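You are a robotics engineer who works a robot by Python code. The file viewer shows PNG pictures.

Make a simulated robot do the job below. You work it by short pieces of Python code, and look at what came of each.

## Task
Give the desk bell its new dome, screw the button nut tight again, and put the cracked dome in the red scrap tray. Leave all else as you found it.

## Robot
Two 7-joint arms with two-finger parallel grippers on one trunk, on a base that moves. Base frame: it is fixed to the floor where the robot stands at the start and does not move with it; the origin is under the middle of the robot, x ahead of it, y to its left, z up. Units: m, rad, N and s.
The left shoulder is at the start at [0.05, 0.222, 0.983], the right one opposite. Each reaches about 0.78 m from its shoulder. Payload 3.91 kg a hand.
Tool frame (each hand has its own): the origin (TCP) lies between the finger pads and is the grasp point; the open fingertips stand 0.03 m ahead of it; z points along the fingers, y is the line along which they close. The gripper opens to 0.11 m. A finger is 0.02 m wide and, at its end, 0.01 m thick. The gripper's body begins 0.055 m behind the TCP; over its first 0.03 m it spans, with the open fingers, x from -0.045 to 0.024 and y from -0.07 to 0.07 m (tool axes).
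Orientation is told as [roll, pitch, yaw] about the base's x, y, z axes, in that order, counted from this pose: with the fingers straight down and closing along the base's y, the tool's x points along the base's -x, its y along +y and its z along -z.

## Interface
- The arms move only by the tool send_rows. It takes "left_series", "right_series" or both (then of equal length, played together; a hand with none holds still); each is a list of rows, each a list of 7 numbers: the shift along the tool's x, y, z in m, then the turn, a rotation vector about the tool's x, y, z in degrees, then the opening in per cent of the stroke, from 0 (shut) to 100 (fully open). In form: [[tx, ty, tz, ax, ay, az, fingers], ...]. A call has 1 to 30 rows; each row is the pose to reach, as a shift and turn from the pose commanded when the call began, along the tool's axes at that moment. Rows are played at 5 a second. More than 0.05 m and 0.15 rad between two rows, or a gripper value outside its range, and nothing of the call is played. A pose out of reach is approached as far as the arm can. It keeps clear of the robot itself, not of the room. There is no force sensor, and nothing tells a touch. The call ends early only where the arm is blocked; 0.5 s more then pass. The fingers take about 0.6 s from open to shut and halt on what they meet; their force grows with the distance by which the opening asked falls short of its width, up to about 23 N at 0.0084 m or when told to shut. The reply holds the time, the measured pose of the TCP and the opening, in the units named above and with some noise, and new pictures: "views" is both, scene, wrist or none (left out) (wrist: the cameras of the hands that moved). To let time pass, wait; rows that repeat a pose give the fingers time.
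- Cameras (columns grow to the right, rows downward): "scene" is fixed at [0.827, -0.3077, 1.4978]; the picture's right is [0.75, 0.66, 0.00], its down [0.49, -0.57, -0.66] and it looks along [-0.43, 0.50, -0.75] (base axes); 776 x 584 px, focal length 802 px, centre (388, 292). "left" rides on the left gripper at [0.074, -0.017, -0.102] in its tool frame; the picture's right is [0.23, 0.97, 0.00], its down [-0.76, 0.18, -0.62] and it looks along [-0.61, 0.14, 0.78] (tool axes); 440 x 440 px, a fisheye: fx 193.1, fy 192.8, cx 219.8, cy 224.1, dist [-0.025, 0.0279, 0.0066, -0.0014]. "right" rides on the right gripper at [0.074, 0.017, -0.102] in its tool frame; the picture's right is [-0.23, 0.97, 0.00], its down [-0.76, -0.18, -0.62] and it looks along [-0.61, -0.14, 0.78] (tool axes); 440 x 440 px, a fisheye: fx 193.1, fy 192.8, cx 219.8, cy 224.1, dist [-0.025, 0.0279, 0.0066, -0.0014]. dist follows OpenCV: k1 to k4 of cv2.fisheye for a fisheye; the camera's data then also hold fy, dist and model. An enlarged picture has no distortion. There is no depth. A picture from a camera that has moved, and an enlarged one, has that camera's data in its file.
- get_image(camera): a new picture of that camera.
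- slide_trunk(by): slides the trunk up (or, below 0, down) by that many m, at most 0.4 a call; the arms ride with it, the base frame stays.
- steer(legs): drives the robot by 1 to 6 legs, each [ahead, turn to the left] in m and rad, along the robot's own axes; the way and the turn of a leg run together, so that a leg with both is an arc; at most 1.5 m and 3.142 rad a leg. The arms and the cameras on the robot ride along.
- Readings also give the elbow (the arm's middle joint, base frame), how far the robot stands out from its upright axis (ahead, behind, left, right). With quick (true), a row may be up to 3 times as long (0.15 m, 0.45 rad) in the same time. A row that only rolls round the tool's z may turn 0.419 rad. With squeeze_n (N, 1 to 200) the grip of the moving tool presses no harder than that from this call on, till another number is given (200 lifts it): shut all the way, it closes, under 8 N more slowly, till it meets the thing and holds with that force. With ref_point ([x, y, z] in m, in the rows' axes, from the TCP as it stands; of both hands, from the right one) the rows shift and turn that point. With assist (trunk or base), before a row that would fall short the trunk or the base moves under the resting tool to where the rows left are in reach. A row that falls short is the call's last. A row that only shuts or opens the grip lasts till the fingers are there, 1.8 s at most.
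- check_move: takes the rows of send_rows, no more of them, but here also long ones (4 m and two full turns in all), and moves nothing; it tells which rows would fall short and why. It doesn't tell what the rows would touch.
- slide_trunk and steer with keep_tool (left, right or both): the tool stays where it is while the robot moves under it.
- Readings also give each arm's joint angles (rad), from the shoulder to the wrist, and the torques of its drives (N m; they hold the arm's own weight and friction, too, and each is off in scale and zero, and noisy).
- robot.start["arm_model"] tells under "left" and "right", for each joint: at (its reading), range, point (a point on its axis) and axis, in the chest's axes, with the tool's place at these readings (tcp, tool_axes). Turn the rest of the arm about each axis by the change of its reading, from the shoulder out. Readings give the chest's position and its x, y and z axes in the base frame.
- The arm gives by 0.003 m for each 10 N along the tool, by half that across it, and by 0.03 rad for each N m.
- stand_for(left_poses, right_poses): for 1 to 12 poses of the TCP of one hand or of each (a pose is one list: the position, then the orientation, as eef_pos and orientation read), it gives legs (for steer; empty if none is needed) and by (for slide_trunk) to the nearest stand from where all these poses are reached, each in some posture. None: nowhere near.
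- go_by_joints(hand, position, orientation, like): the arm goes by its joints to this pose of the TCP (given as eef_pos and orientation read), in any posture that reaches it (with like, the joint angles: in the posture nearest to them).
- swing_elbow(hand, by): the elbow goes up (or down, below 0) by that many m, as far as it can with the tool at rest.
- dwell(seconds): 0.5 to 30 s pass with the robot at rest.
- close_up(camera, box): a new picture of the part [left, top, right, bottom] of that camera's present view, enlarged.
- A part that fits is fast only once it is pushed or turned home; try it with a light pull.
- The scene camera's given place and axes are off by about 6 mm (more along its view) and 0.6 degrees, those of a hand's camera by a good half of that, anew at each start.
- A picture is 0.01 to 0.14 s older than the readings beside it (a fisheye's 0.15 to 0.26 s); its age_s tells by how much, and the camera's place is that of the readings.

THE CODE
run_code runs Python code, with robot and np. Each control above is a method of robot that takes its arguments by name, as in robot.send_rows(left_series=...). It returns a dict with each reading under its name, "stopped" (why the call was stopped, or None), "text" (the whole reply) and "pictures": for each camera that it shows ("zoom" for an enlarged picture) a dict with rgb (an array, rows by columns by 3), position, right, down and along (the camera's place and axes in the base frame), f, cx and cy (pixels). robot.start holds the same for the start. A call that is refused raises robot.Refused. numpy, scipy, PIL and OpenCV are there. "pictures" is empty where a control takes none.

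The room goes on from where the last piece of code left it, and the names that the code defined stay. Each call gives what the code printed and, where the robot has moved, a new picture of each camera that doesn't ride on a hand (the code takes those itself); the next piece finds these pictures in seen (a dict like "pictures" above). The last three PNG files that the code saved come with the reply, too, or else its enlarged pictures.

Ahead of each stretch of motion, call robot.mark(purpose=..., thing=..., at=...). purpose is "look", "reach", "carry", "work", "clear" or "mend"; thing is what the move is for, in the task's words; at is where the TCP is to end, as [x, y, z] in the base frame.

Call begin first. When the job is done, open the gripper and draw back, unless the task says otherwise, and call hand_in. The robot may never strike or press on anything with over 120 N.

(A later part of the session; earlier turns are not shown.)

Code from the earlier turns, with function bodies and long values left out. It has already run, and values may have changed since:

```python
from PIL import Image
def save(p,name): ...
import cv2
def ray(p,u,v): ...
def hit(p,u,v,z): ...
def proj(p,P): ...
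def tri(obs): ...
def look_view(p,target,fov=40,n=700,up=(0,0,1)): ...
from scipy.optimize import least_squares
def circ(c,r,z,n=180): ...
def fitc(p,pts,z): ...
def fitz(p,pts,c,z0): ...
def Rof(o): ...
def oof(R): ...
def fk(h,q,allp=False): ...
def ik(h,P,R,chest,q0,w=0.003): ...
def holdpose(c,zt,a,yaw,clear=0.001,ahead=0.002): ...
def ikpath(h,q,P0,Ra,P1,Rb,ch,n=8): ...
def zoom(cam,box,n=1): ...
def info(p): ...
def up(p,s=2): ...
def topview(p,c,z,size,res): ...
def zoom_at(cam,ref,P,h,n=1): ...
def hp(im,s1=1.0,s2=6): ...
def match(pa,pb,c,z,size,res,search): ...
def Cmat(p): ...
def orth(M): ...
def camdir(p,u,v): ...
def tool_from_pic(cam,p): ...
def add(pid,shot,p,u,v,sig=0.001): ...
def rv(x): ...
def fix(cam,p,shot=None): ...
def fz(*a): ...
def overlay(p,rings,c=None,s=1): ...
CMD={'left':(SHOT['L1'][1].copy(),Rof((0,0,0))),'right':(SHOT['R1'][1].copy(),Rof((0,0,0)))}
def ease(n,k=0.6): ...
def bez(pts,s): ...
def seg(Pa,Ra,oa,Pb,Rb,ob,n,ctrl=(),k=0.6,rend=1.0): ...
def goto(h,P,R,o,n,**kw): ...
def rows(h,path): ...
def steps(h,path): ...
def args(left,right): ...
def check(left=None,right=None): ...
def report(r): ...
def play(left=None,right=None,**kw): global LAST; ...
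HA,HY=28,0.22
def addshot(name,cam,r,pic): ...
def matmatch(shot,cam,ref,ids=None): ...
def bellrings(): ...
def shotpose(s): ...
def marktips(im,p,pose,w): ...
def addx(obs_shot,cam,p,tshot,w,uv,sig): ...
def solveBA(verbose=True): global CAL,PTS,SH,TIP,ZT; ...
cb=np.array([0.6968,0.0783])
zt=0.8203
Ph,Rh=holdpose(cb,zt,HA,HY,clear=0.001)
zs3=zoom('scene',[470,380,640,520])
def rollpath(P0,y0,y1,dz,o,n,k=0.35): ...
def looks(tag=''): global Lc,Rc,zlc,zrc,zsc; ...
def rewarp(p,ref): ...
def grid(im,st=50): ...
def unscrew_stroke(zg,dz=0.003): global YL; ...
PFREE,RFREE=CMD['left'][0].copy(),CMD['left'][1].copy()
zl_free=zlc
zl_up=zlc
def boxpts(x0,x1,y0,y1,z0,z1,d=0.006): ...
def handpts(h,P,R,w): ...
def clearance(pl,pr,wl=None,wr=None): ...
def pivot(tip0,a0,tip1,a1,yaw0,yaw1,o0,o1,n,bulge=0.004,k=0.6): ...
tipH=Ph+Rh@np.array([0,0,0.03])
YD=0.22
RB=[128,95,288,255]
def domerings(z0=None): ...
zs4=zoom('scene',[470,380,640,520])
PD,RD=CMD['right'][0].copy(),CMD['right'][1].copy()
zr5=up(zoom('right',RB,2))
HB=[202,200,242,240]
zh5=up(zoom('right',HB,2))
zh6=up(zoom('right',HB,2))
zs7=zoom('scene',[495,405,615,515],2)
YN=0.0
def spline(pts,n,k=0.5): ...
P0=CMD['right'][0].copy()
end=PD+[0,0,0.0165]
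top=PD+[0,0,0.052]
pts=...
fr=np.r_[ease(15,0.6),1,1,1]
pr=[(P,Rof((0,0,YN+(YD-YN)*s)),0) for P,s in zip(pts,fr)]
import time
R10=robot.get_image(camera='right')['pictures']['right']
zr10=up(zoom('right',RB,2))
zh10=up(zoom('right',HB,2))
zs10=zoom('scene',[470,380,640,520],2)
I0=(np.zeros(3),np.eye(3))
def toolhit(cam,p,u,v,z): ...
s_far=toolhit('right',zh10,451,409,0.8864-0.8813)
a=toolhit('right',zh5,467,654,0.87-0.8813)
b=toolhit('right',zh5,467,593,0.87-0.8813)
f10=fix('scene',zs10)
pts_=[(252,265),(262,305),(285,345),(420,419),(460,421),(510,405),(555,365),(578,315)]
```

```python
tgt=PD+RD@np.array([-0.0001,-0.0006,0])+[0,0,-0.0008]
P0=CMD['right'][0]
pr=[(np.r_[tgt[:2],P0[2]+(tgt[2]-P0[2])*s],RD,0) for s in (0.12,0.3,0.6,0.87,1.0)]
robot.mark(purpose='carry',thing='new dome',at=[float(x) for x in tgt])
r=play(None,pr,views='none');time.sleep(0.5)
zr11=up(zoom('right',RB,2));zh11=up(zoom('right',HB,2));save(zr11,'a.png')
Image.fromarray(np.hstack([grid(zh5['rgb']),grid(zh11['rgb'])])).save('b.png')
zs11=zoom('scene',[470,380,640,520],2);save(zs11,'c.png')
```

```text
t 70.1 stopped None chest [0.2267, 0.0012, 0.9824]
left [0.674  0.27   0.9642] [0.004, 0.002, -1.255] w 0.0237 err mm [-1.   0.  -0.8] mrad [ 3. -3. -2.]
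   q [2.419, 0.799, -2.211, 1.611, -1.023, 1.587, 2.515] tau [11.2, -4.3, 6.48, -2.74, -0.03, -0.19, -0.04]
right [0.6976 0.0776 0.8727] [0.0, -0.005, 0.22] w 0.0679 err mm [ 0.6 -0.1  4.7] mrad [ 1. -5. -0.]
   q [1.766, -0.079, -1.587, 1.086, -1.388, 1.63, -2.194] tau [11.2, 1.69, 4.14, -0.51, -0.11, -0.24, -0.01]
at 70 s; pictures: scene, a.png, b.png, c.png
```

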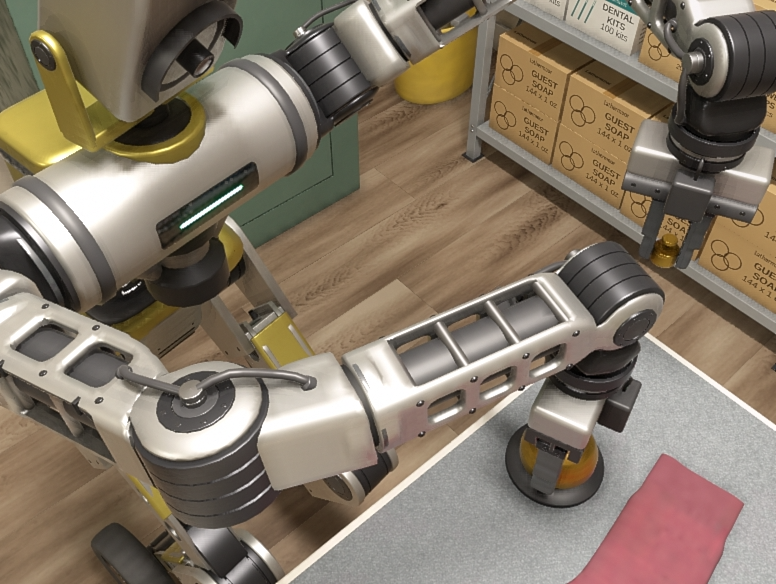

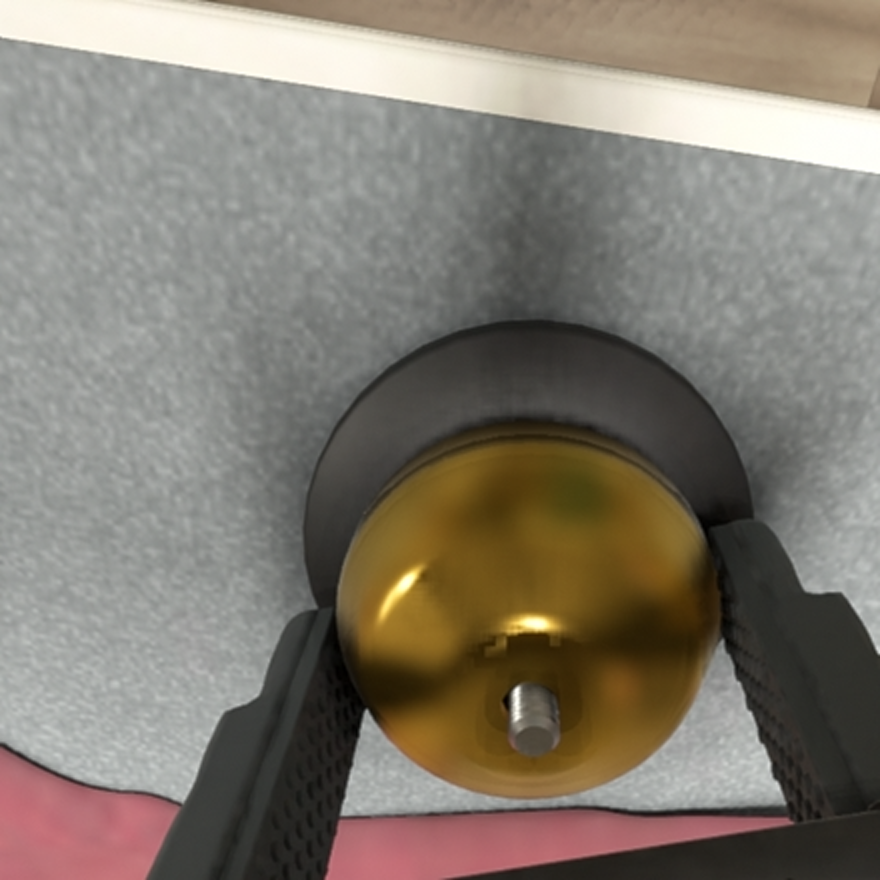

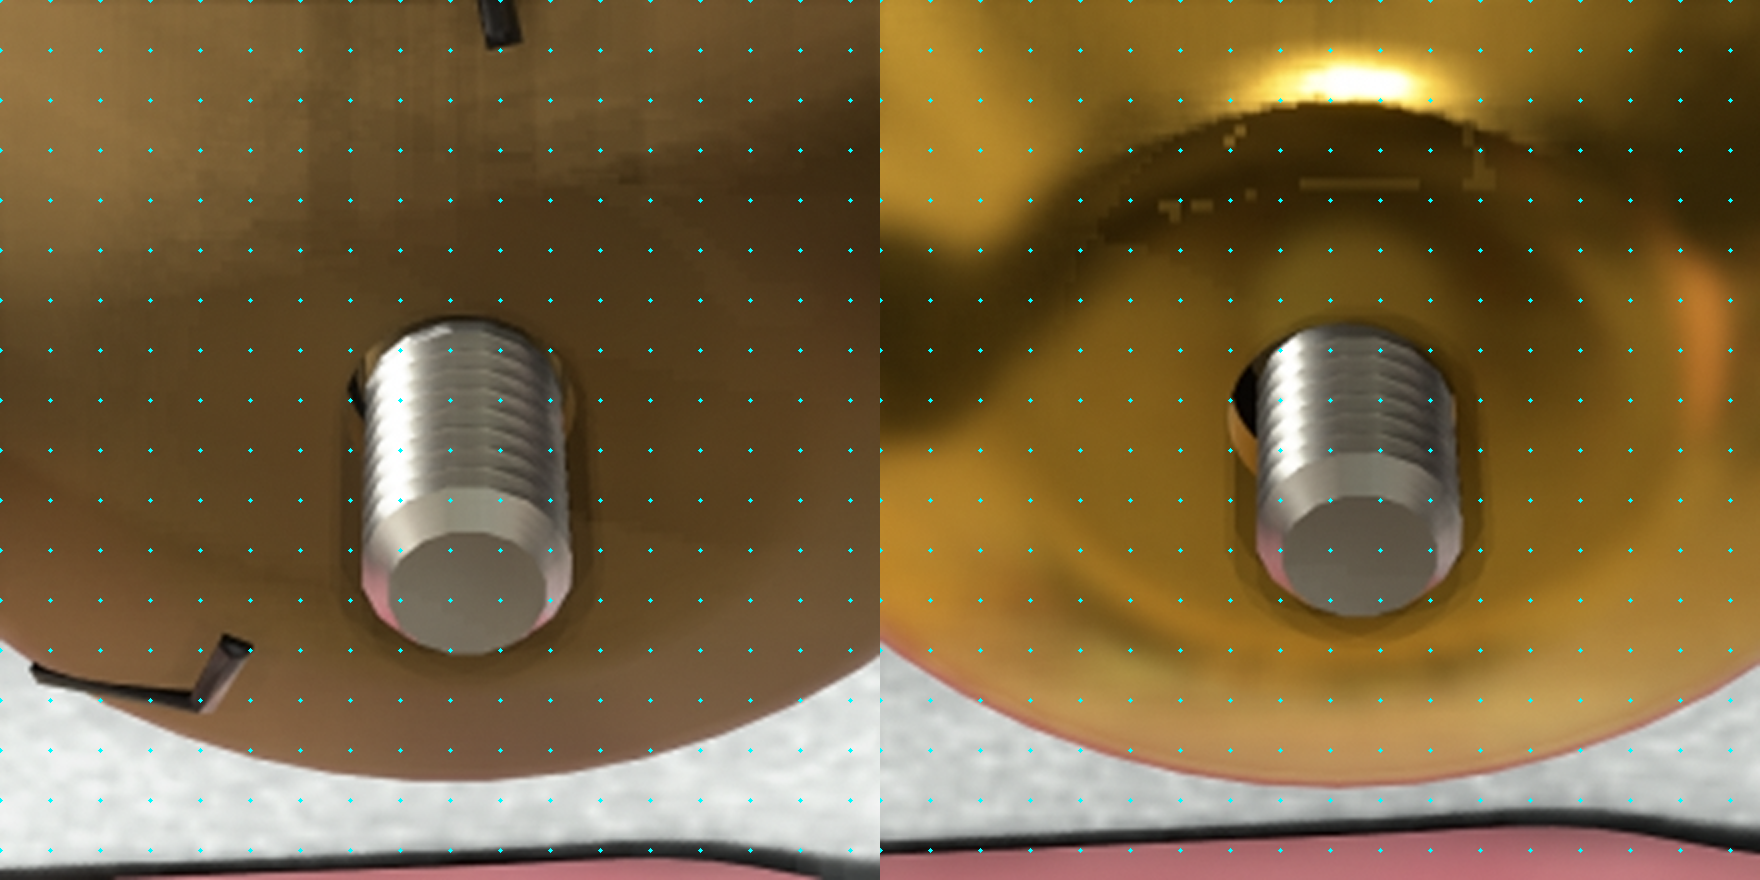

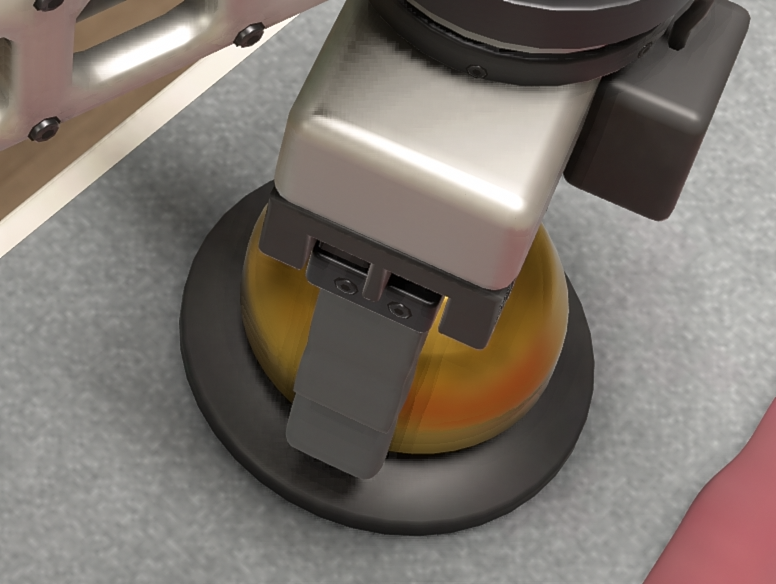

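```python
r=robot.dwell(seconds=0.5);report(r)
R11=robot.get_image(camera='right')['pictures']['right'];print(tool_from_pic('right',R11)[0])
zh11=up(zoom('right',HB,2))
Image.fromarray(np.hstack([grid(zh5['rgb']),grid(zh11['rgb'])])).save('a.png')
zs11=zoom('scene',[470,380,640,520],2)
Image.fromarray(np.hstack([grid(zs4['rgb'])[:,150:650],grid(zs11['rgb'])[:,150:650]])).save('b.png')
Image.fromarray(cv2.resize((255*(zs7['rgb'][95:235,360:500]/255.)**0.7).astype('uint8'),None,fx=6,fy=6,interpolation=cv2.INTER_CUBIC)).save('c.png')
```

```text
t 70.6 stopped None chest [0.2268, 0.0012, 0.9823]
left [0.674  0.27   0.9639] [0.002, 0.002, -1.255] w 0.0237 err mm [-1.   0.  -1.1] mrad [ 3. -1. -2.]
   q [2.419, 0.799, -2.211, 1.611, -1.023, 1.585, 2.515] tau [11.37, -4.53, 6.65, -3.34, 0.04, -0.1, -0.05]
right [0.6976 0.0776 0.8727] [0.001, -0.005, 0.22] w 0.0679 err mm [ 0.6 -0.1  4.7] mrad [ 2. -5.  0.]
   q [1.766, -0.079, -1.587, 1.086, -1.388, 1.63, -2.194] tau [12.0, 1.48, 3.81, -0.81, -0.03, -0.15, -0.08]
[0.6975 0.0776 0.8731]
at 71 s; pictures: scene, a.png, b.png, c.png
```

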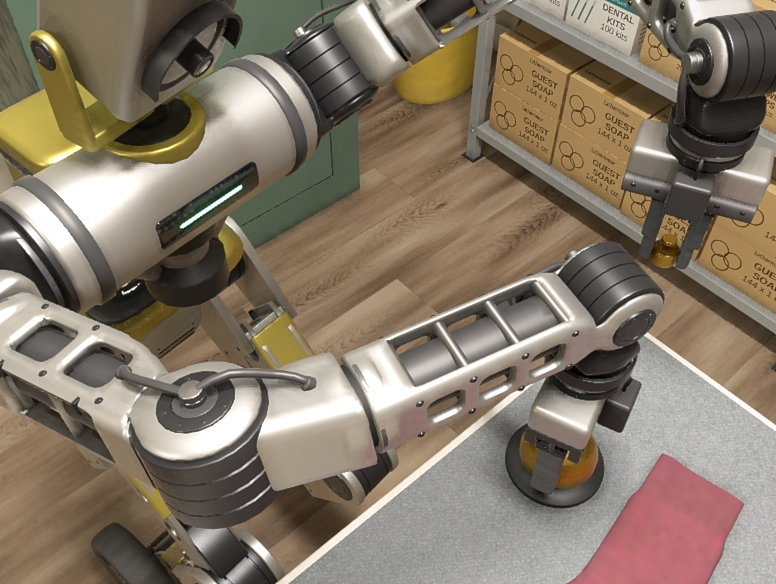

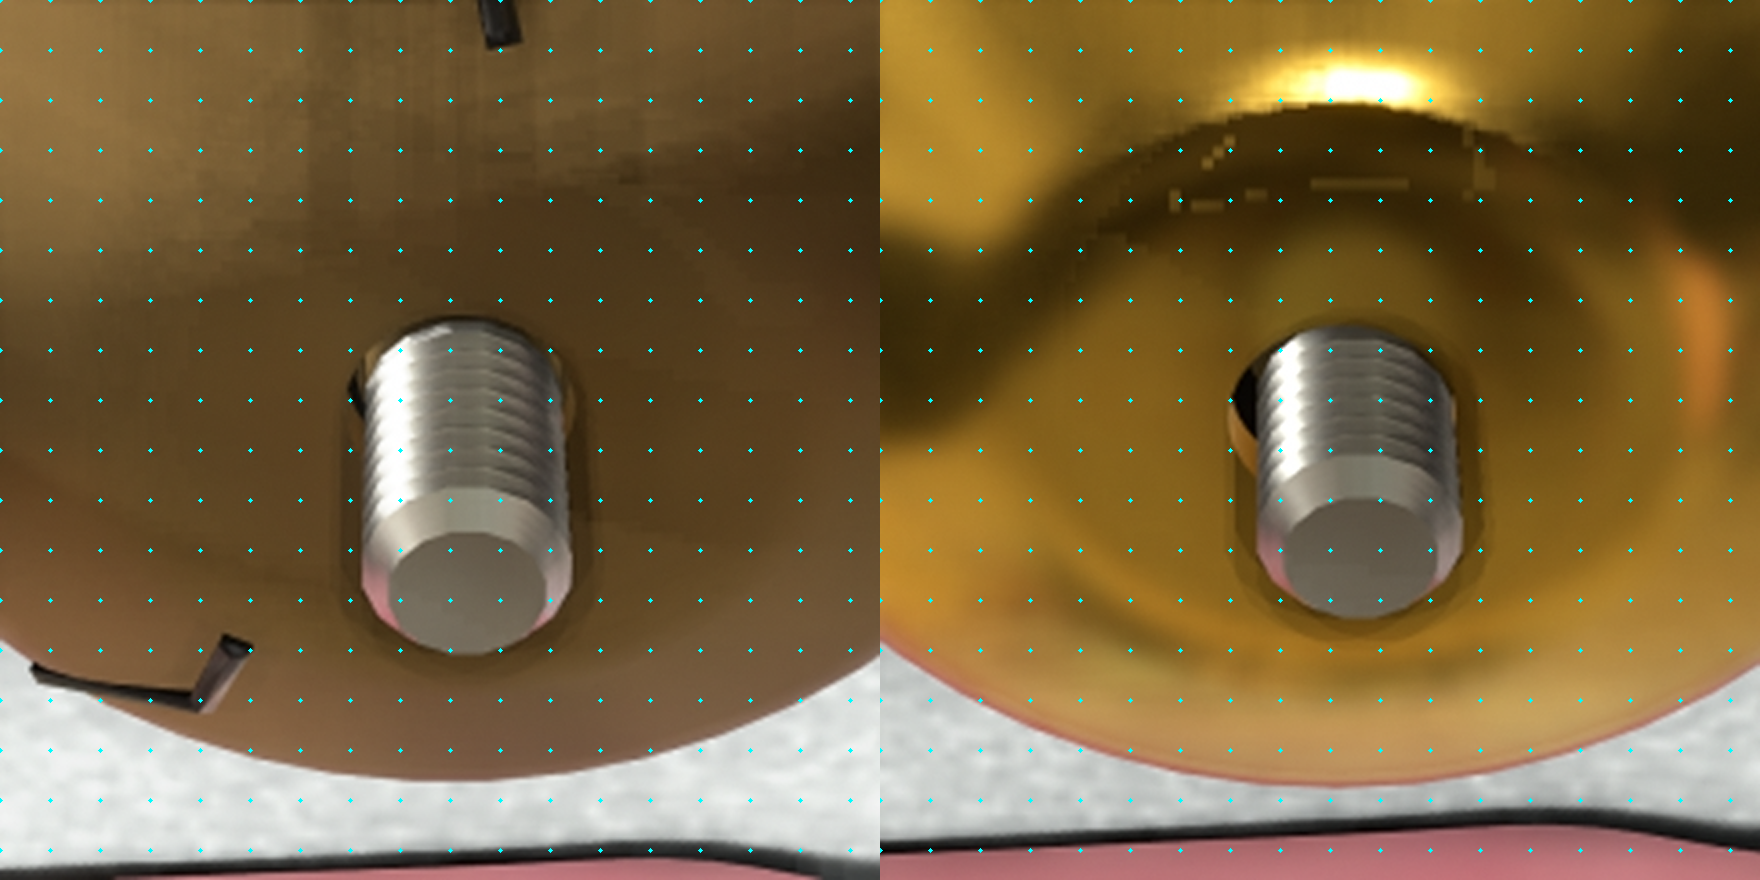

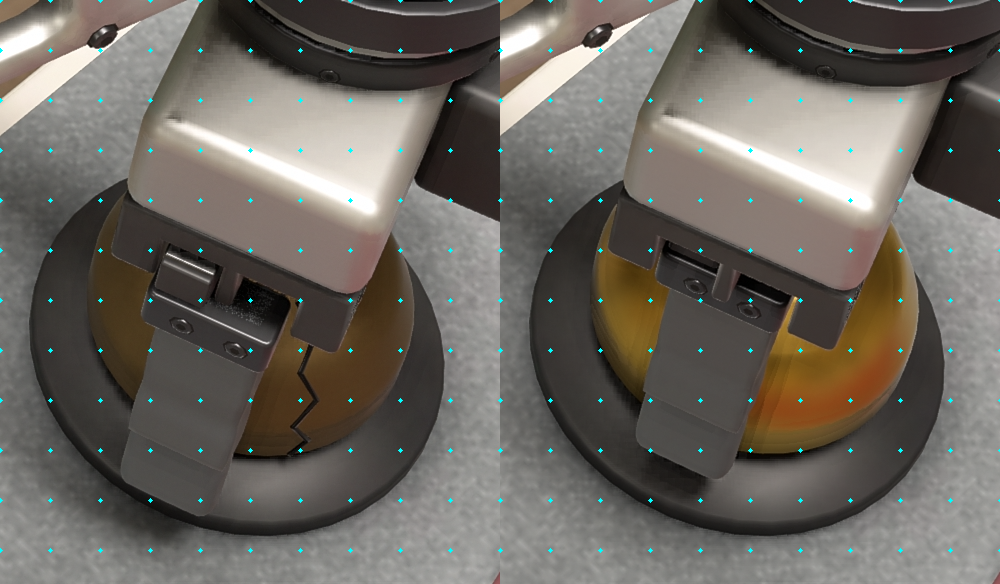

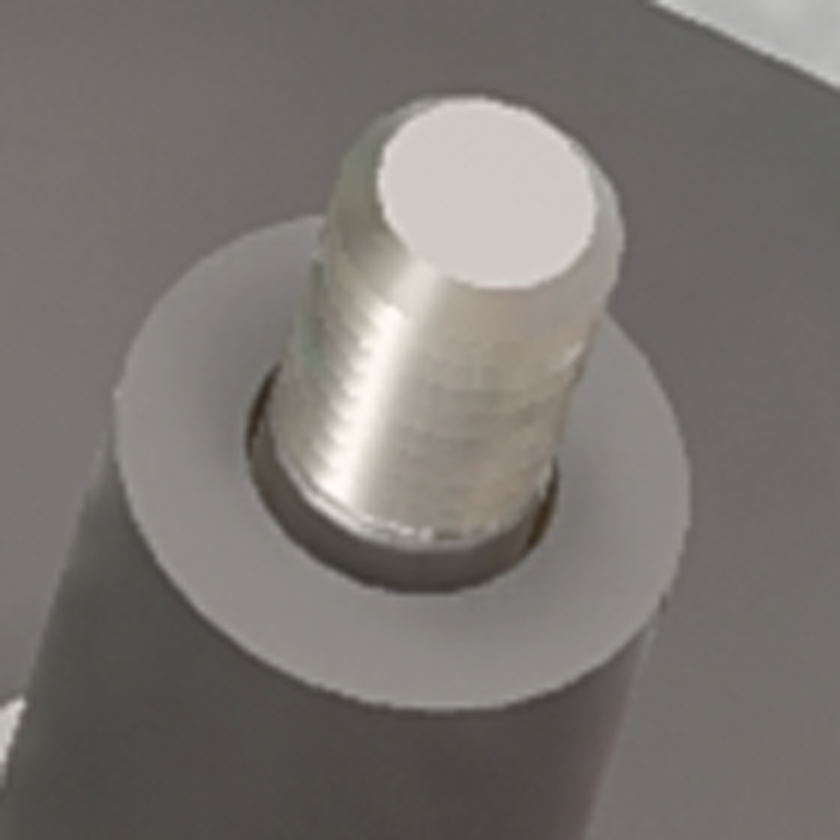

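```python
P0=CMD['right'][0].copy()
tgt=P0+[-0.0008,0.0007,0]
robot.mark(purpose='work',thing='new dome',at=[float(x) for x in tgt])
r=play(None,[(P0+[-0.0005,0.0004,0.0012],RD,0),(tgt+[0,0,0.001],RD,0),(tgt,RD,0)],views='none')
r=robot.dwell(seconds=0.5);report(r)
zh12=up(zoom('right',HB,2))
Image.fromarray(np.hstack([grid(zh5['rgb']),grid(zh12['rgb'])])).save('a.png')
zs12=zoom('scene',[470,380,640,520],2)
Image.fromarray(np.hstack([grid(zs4['rgb'])[:,150:650],grid(zs12['rgb'])[:,150:650]])).save('b.png')
```

```text
t 71.4 stopped None chest [0.2268, 0.0011, 0.9823]
left [0.6741 0.2699 0.9641] [0.002, 0.002, -1.255] w 0.0237 err mm [-0.9 -0.1 -0.9] mrad [ 3. -1. -2.]
   q [2.419, 0.799, -2.211, 1.611, -1.023, 1.587, 2.513] tau [11.57, -4.77, 6.57, -2.99, 0.01, -0.11, -0.04]
right [0.6971 0.0777 0.8725] [0.0, -0.005, 0.22] w 0.0679 err mm [ 0.9 -0.7  4.5] mrad [ 1. -5. -0.]
   q [1.766, -0.079, -1.587, 1.087, -1.388, 1.63, -2.192] tau [11.63, 1.25, 4.31, -0.26, 0.06, -0.57, -0.01]
t 71.9 stopped None chest [0.2271, 0.0013, 0.9822]
left [0.6743 0.2701 0.9638] [0.002, 0.002, -1.255] w 0.0237 err mm [-0.7  0.1 -1.2] mrad [ 3. -1. -2.]
   q [2.419, 0.799, -2.211, 1.611, -1.023, 1.587, 2.515] tau [11.61, -4.68, 6.68, -3.17, 0.02, -0.04, -0.07]
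right [0.6976 0.0777 0.8699] [0.0, -0.003, 0.22] w 0.0679 err mm [ 1.4 -0.7  1.9] mrad [ 1. -3.  0.]
   q [1.763, -0.079, -1.588, 1.089, -1.389, 1.628, -2.19] tau [13.3, 0.89, 4.99, -0.33, 0.2, -0.21, 0.01]
at 72 s; pictures: scene, a.png, b.png
```

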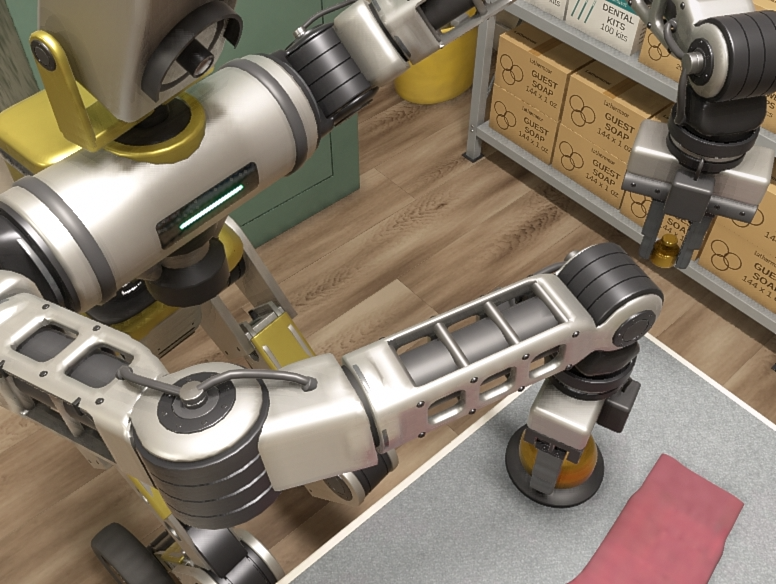

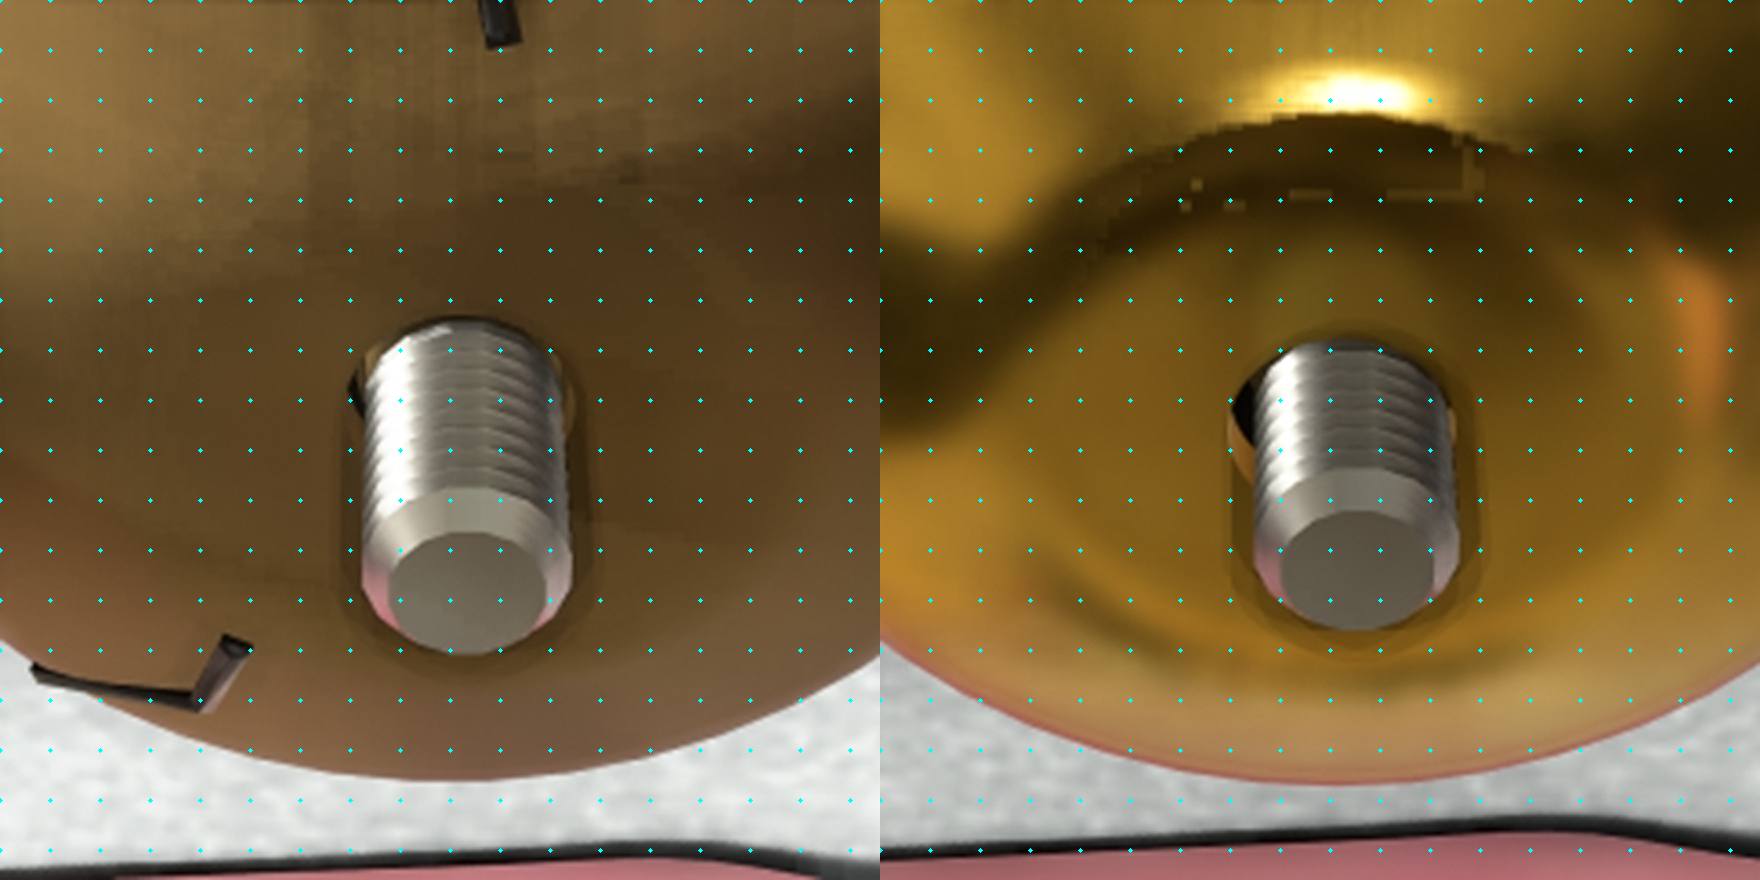

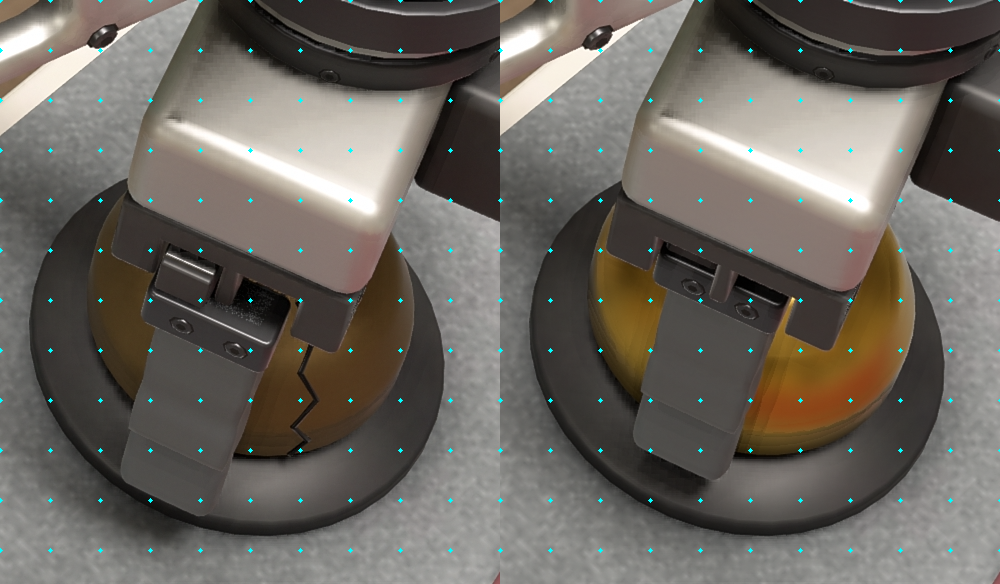

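```python
r=robot.dwell(seconds=0.5);report(r)
zh13=up(zoom('right',HB,2));zr13=up(zoom('right',RB,2))
Image.fromarray(np.hstack([grid(zh5['rgb']),grid(zh13['rgb'])])).save('a.png')
Image.fromarray(np.hstack([grid(zr5['rgb'])[280:860,250:800],grid(zr13['rgb'])[280:860,250:800]])).save('b.png')
Lp=robot.get_image(camera='left')['pictures']['left'];save(Lp,'c.png')
```

```text
t 72.5 stopped None chest [0.227, 0.0013, 0.9823]
left [0.6743 0.2701 0.964 ] [0.002, 0.002, -1.255] w 0.0237 err mm [-0.7  0.1 -1. ] mrad [ 3. -1. -2.]
   q [2.419, 0.799, -2.211, 1.611, -1.023, 1.587, 2.513] tau [11.4, -4.64, 6.44, -3.03, 0.01, -0.12, -0.05]
right [0.6976 0.0776 0.8699] [-0.002, -0.005, 0.22] w 0.0679 err mm [ 1.4 -0.8  1.9] mrad [-1. -5. -0.]
   q [1.763, -0.079, -1.59, 1.089, -1.389, 1.628, -2.19] tau [13.06, 1.44, 4.93, -0.47, 0.14, -0.02, -0.02]
at 72 s; pictures: scene, a.png, b.png, c.png
```

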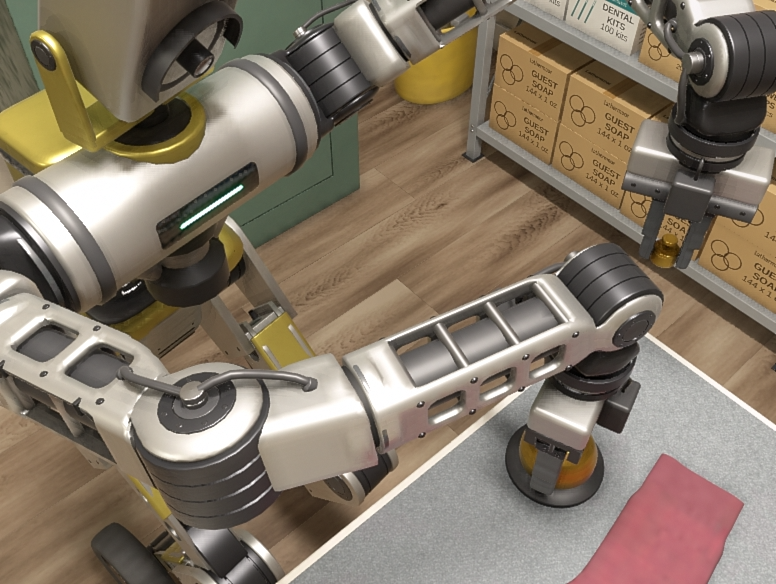

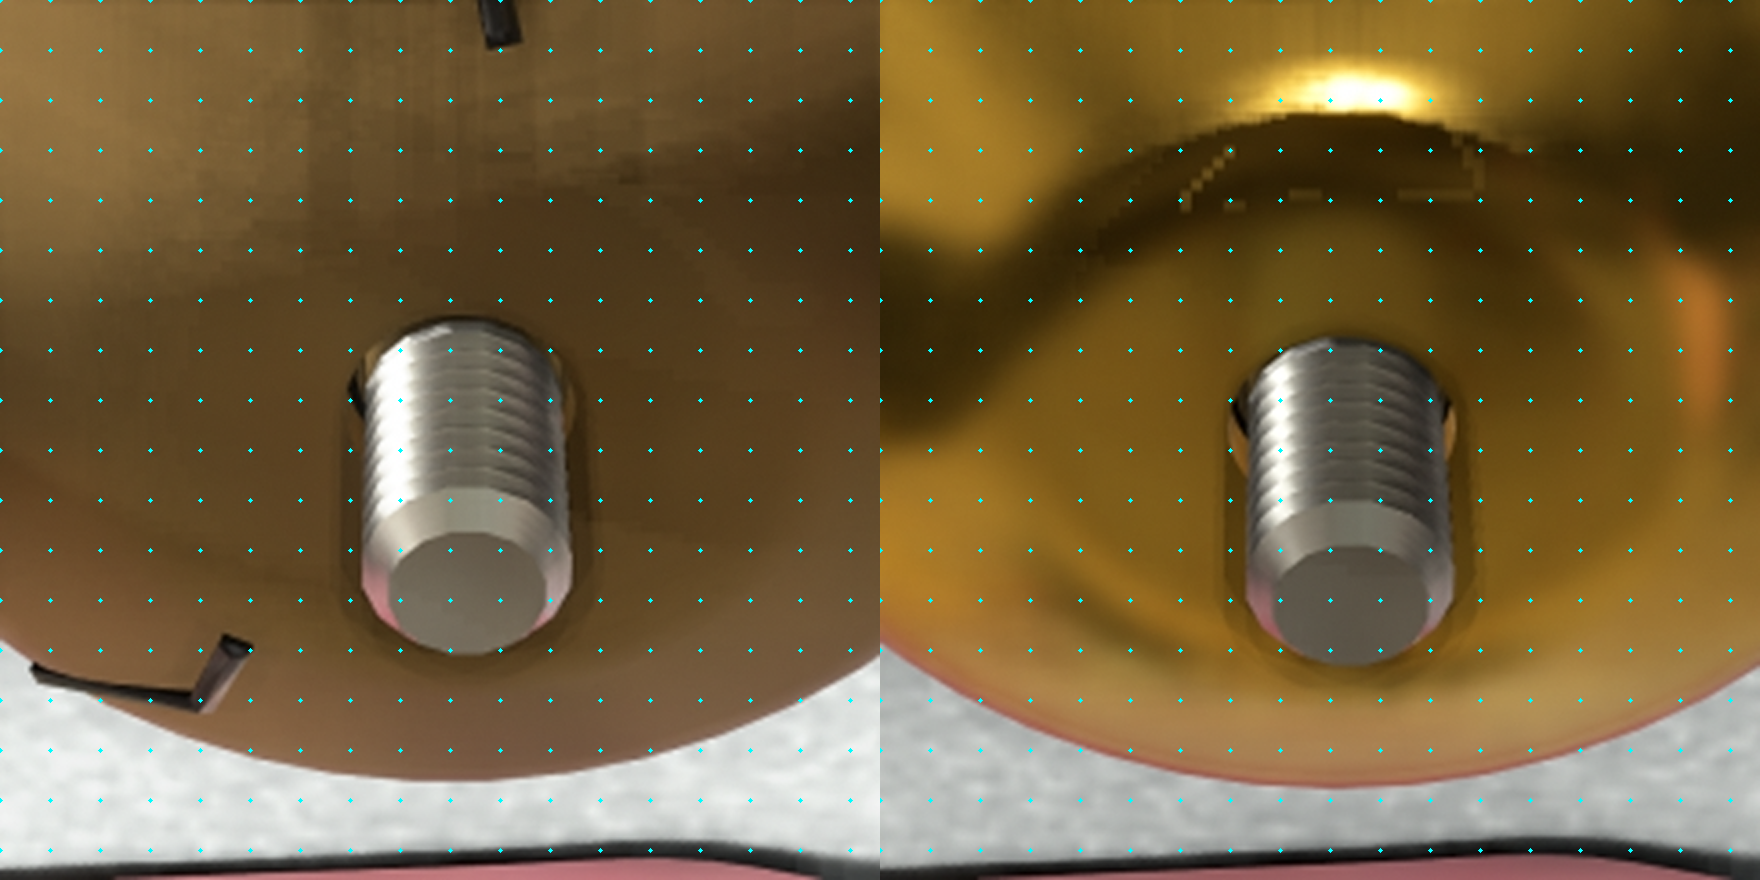

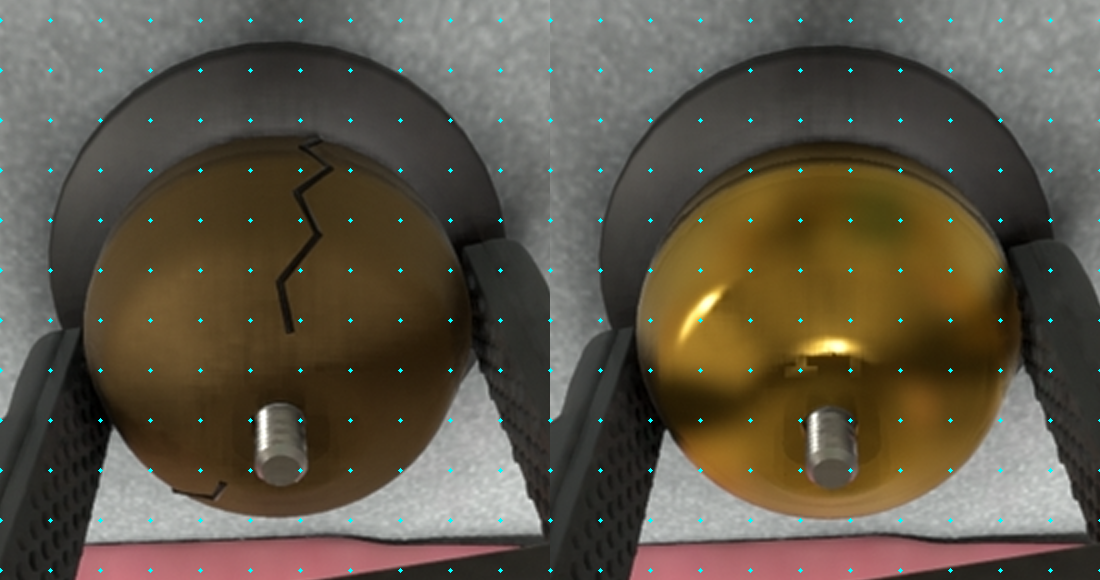

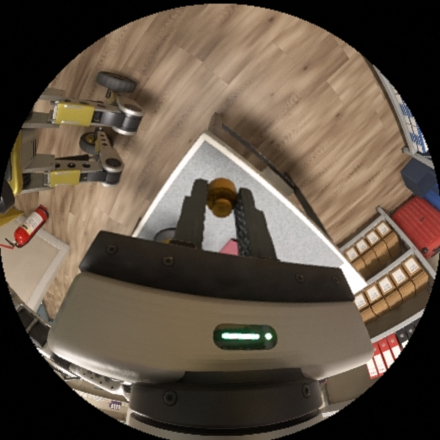

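```python
zsp=zoom('scene',[630,218,706,280],3);save(zsp,'a.png');info(zsp)
LB=[187,165,257,235]
zlp=up(zoom('left',LB,3));Image.fromarray((255*(zlp['rgb']/255.)**0.7).astype('uint8')).save('b.png');info(zlp)
```

```text
{'position': array([ 0.827 , -0.3077,  1.4978]), 'right': array([0.7545, 0.6563, 0.    ]), 'down': array([ 0.4936, -0.5675, -0.659 ]), 'along': array([-0.4325,  0.4972, -0.7521]), 'f': 7556.8, 'cx': -2249.4, 'cy': 697.0, 'age_s': 0.108} (584, 776, 3)
{'position': array([0.6344, 0.333 , 1.0656]), 'right': array([0.855 , 0.5185, 0.0028]), 'down': array([ 0.4043, -0.67  ,  0.6227]), 'along': array([ 0.3248, -0.5313, -0.7825]), 'f': 2320.4, 'cx': 411.7, 'cy': 746.5, 'age_s': 0.237} (880, 880, 3)
at 72 s; pictures: a.png, b.png
```

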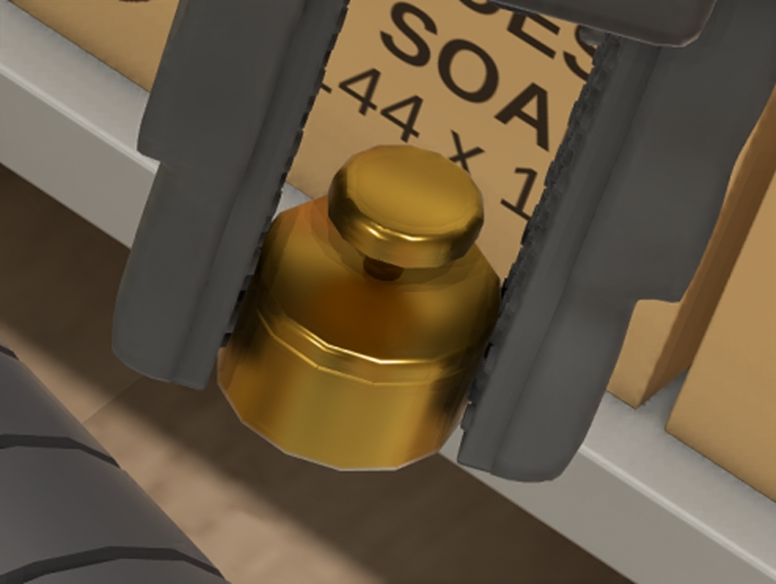

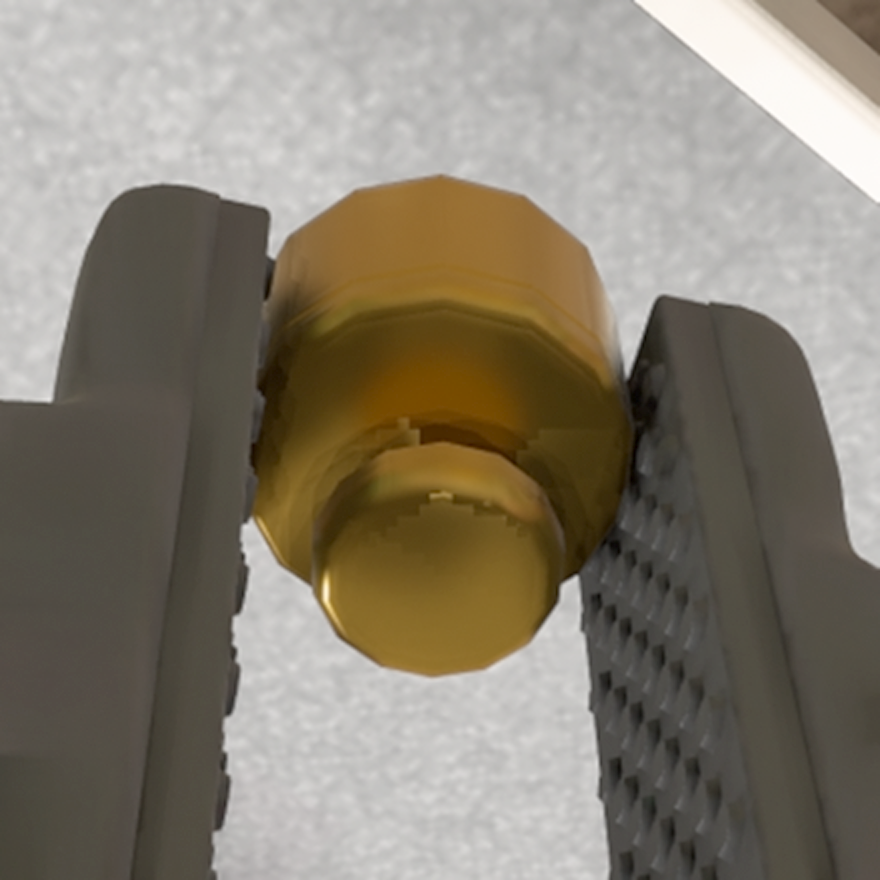

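```python
Pp=np.array([0.6743,0.2701,0.9639]);Rp=Rof((0.002,0.002,-1.255))
fs=fix('scene',zsp);fl=fix('left',zlp,(Pp,Rp))
pred=[proj(fs,Pp+Rp@np.array([-0.0097,sy*(0.0237/2+0.0008),0.0299])) for sy in(-1,1)];print(pred)
pred=sorted(pred,key=lambda a:a[0]);sh=np.mean([np.array((207,389))-pred[0],np.array((458,463))-pred[1]],0);print('shift px',sh)
fs['cx']+=sh[0];fs['cy']+=sh[1]
print('left cam tips',[proj(fl,Pp+Rp@np.array([0.0097,sy*(0.0237/2+0.0008),0.0299])) for sy in(-1,1)])
X,e=tri([(fs,407,187),(fl,437,585)]);print('button in tool',Rp.T@(X-Pp),e)
bs=[(218,385),(240,420),(282,449),(338,469),(393,470),(437,454)];bl=[(286,238),(356,190),(441,175),(526,198),(590,251)]
def res(q):
    c=Pp+Rp@q[:3]
    return np.r_[[np.linalg.norm(hit(p,u,v,c[2])[:2]-c[:2])-q[3] for p,pts in[(fs,bs),(fl,bl)] for u,v in pts]]
s=least_squares(res,[0,0,0.033,0.0126]);print('bottom centre in tool, r',s.x,np.abs(s.fun).max())
s2=least_squares(lambda q:res(np.r_[q,0.0126]),[0,0,0.033]);print(s2.x,np.abs(s2.fun).max())
for nm,p,uv in [('up',zl_up,(518,461)),('free',zl_free,(513.5,478))]:
    print(nm,[toolhit('left',p,*uv,z) for z in(0.004,0.005,0.006)])
```

```text
[array([207.7598, 386.9366]), array([459.5167, 458.7486])]
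shift px [-1.1382  3.1574]
left cam tips [array([272.5937, 207.9033]), array([658.5673, 291.5909])]
button in tool [ 0.0006 -0.0005  0.0054] [0.0003092709507088889, 0.0003092709507089195]
bottom centre in tool, r [ 0.0003 -0.0001  0.033   0.0127] 0.00012059965051111621
[ 0.0004 -0.0001  0.0332] 0.00014564034736868833
up [array([ 0.0015, -0.0001,  0.004 ]), array([0.0009, 0.    , 0.005 ]), array([0.0002, 0.0002, 0.006 ])]
free [array([-0.0006, -0.0001,  0.004 ]), array([-0.0013,  0.0001,  0.005 ]), array([-0.002 ,  0.0003,  0.006 ])]
at 72 s; pictures: none, as the robot has not moved
```

```python
Pn=CMD['right'][0].copy();tipN=Pn+RD@np.array([0,0,0.03])
Ph2=Ph.copy()
pv=[]
for s in ease(10,0.6):
    R=Rof((0,-np.radians(90-(90+(HA-90)*s)),HY));tip=tipN+(tipH-tipN)*s+np.array([0,0,0.005*4*s*(1-s)])
    pv.append((tip-R@np.array([0,0,0.03]),R,98))
pr=pv+[(Ph,Rh,70)]*3
HOV=np.array([0.6973,0.0778,0.9215])
P0=CMD['left'][0]
pl=[(P0,RFREE,10)]*3+[(P,RFREE,10) for P in spline([P0,np.array([0.695,0.10,0.97]),HOV+[0,0,0.035],HOV],10,k=0.7)]
print(clearance(pl,pr,0.024));print(np.array([p[0] for p in pl]));print([round(float((p[0]+p[1]@np.array([0.01,0,0.03]))[2]-zt),4) for p in pr]);check(pl,pr)
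```

```text
[0.1   0.099 0.101 0.097 0.086 0.07  0.059 0.05  0.041 0.033 0.025 0.024 0.018]
[[0.675  0.27   0.965 ]
 [0.675  0.27   0.965 ]
 [0.675  0.27   0.965 ]
 [0.6762 0.2594 0.9653]
 [0.6783 0.2416 0.9657]
 [0.6811 0.2183 0.966 ]
 [0.6842 0.1915 0.9659]
 [0.6875 0.1629 0.965 ]
 [0.6909 0.1344 0.9627]
 [0.6939 0.1081 0.9577]
 [0.6962 0.0874 0.9475]
 [0.6972 0.0787 0.9321]
 [0.6973 0.0778 0.9215]]
[0.0177, 0.0175, 0.0168, 0.0155, 0.0136, 0.0111, 0.0083, 0.0054, 0.0028, 0.001, 0.001, 0.001, 0.001]
left 13 rows, steps [0.029 0.   ]
right 13 rows, steps [0.005 0.139]
every row is in reach
at 72 s; pictures: scene
```

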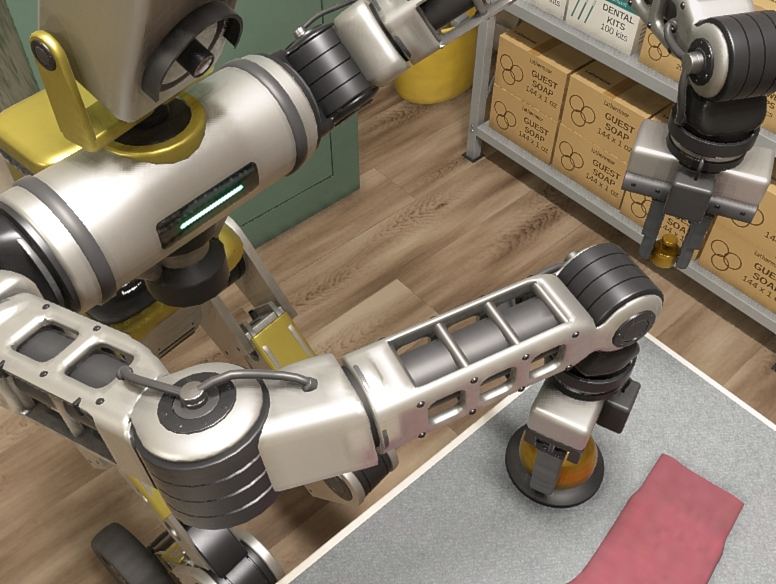

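```python
pr=pv+[(Ph,Rh,98)]+[(Ph,Rh,70)]*2
robot.mark(purpose='clear',thing='new dome',at=[float(x) for x in Pn])
r=play(None,[(Pn,RD,98)],views='none',squeeze_n=200)
assert r['right_gripper_width']>0.1
robot.mark(purpose='carry',thing='button nut',at=[float(x) for x in HOV])
r=play(pl,pr,views='none')
r=robot.dwell(seconds=0.5);report(r);r14=r
looks()
zn=zoom('scene',[530,385,610,455],3);save(zn,'c.png')
```

```text
t 73.0 stopped None chest [0.2271, 0.0013, 0.9822]
left [0.6743 0.2701 0.9639] [0.002, 0.002, -1.255] w 0.0237 err mm [-0.7  0.1 -1.1] mrad [ 3. -1. -2.]
   q [2.419, 0.799, -2.211, 1.611, -1.023, 1.587, 2.513] tau [11.51, -4.58, 6.58, -3.05, 0.02, -0.14, -0.06]
right [0.6982 0.078  0.8676] [-0.002, -0.005, 0.22] w 0.1079 err mm [ 2.  -0.4 -0.4] mrad [-1. -5. -0.]
   q [1.761, -0.079, -1.592, 1.093, -1.391, 1.625, -2.189] tau [14.3, 2.19, 5.69, -0.74, -0.1, -0.11, -0.08]
t 76.8 stopped None chest [0.2273, 0.0014, 0.9819]
left [0.6982 0.077  0.9219] [0.002, 0.002, -1.255] w 0.0237 err mm [ 0.9 -0.8  0.4] mrad [ 3. -1. -2.]
   q [2.224, 0.305, -2.1, 1.463, -0.915, 1.393, 2.812] tau [13.43, 0.7, 6.09, -3.61, -0.01, -0.18, -0.07]
right [0.6785 0.0747 0.8457] [-0.007, -1.084, 0.224] w 0.0899 err mm [1.  0.7 1.5] mrad [-3. -3. -2.]
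   q [1.855, 0.049, -1.969, 1.979, -2.55, 1.407, -1.141] tau [11.55, 2.38, 5.55, -0.8, -0.45, 0.49, -0.09]
t 77.3 stopped None chest [0.2272, 0.0014, 0.9819]
left [0.6982 0.0771 0.9216] [0.002, 0.002, -1.255] w 0.0237 err mm [ 0.9 -0.7  0.1] mrad [ 3. -1. -2.]
   q [2.224, 0.305, -2.1, 1.463, -0.915, 1.391, 2.812] tau [13.32, 0.5, 5.99, -3.53, 0.02, -0.11, -0.07]
right [0.6785 0.0747 0.8457] [-0.007, -1.084, 0.224] w 0.0899 err mm [1.  0.7 1.5] mrad [-3. -3. -2.]
   q [1.855, 0.049, -1.969, 1.979, -2.55, 1.405, -1.141] tau [12.11, 2.33, 5.32, -0.98, -0.52, 0.52, -0.11]
from pics [0.6984 0.0772 0.9201] [0.6773 0.074  0.8461]
at 77 s; pictures: scene, a.png, b.png, c.png
```

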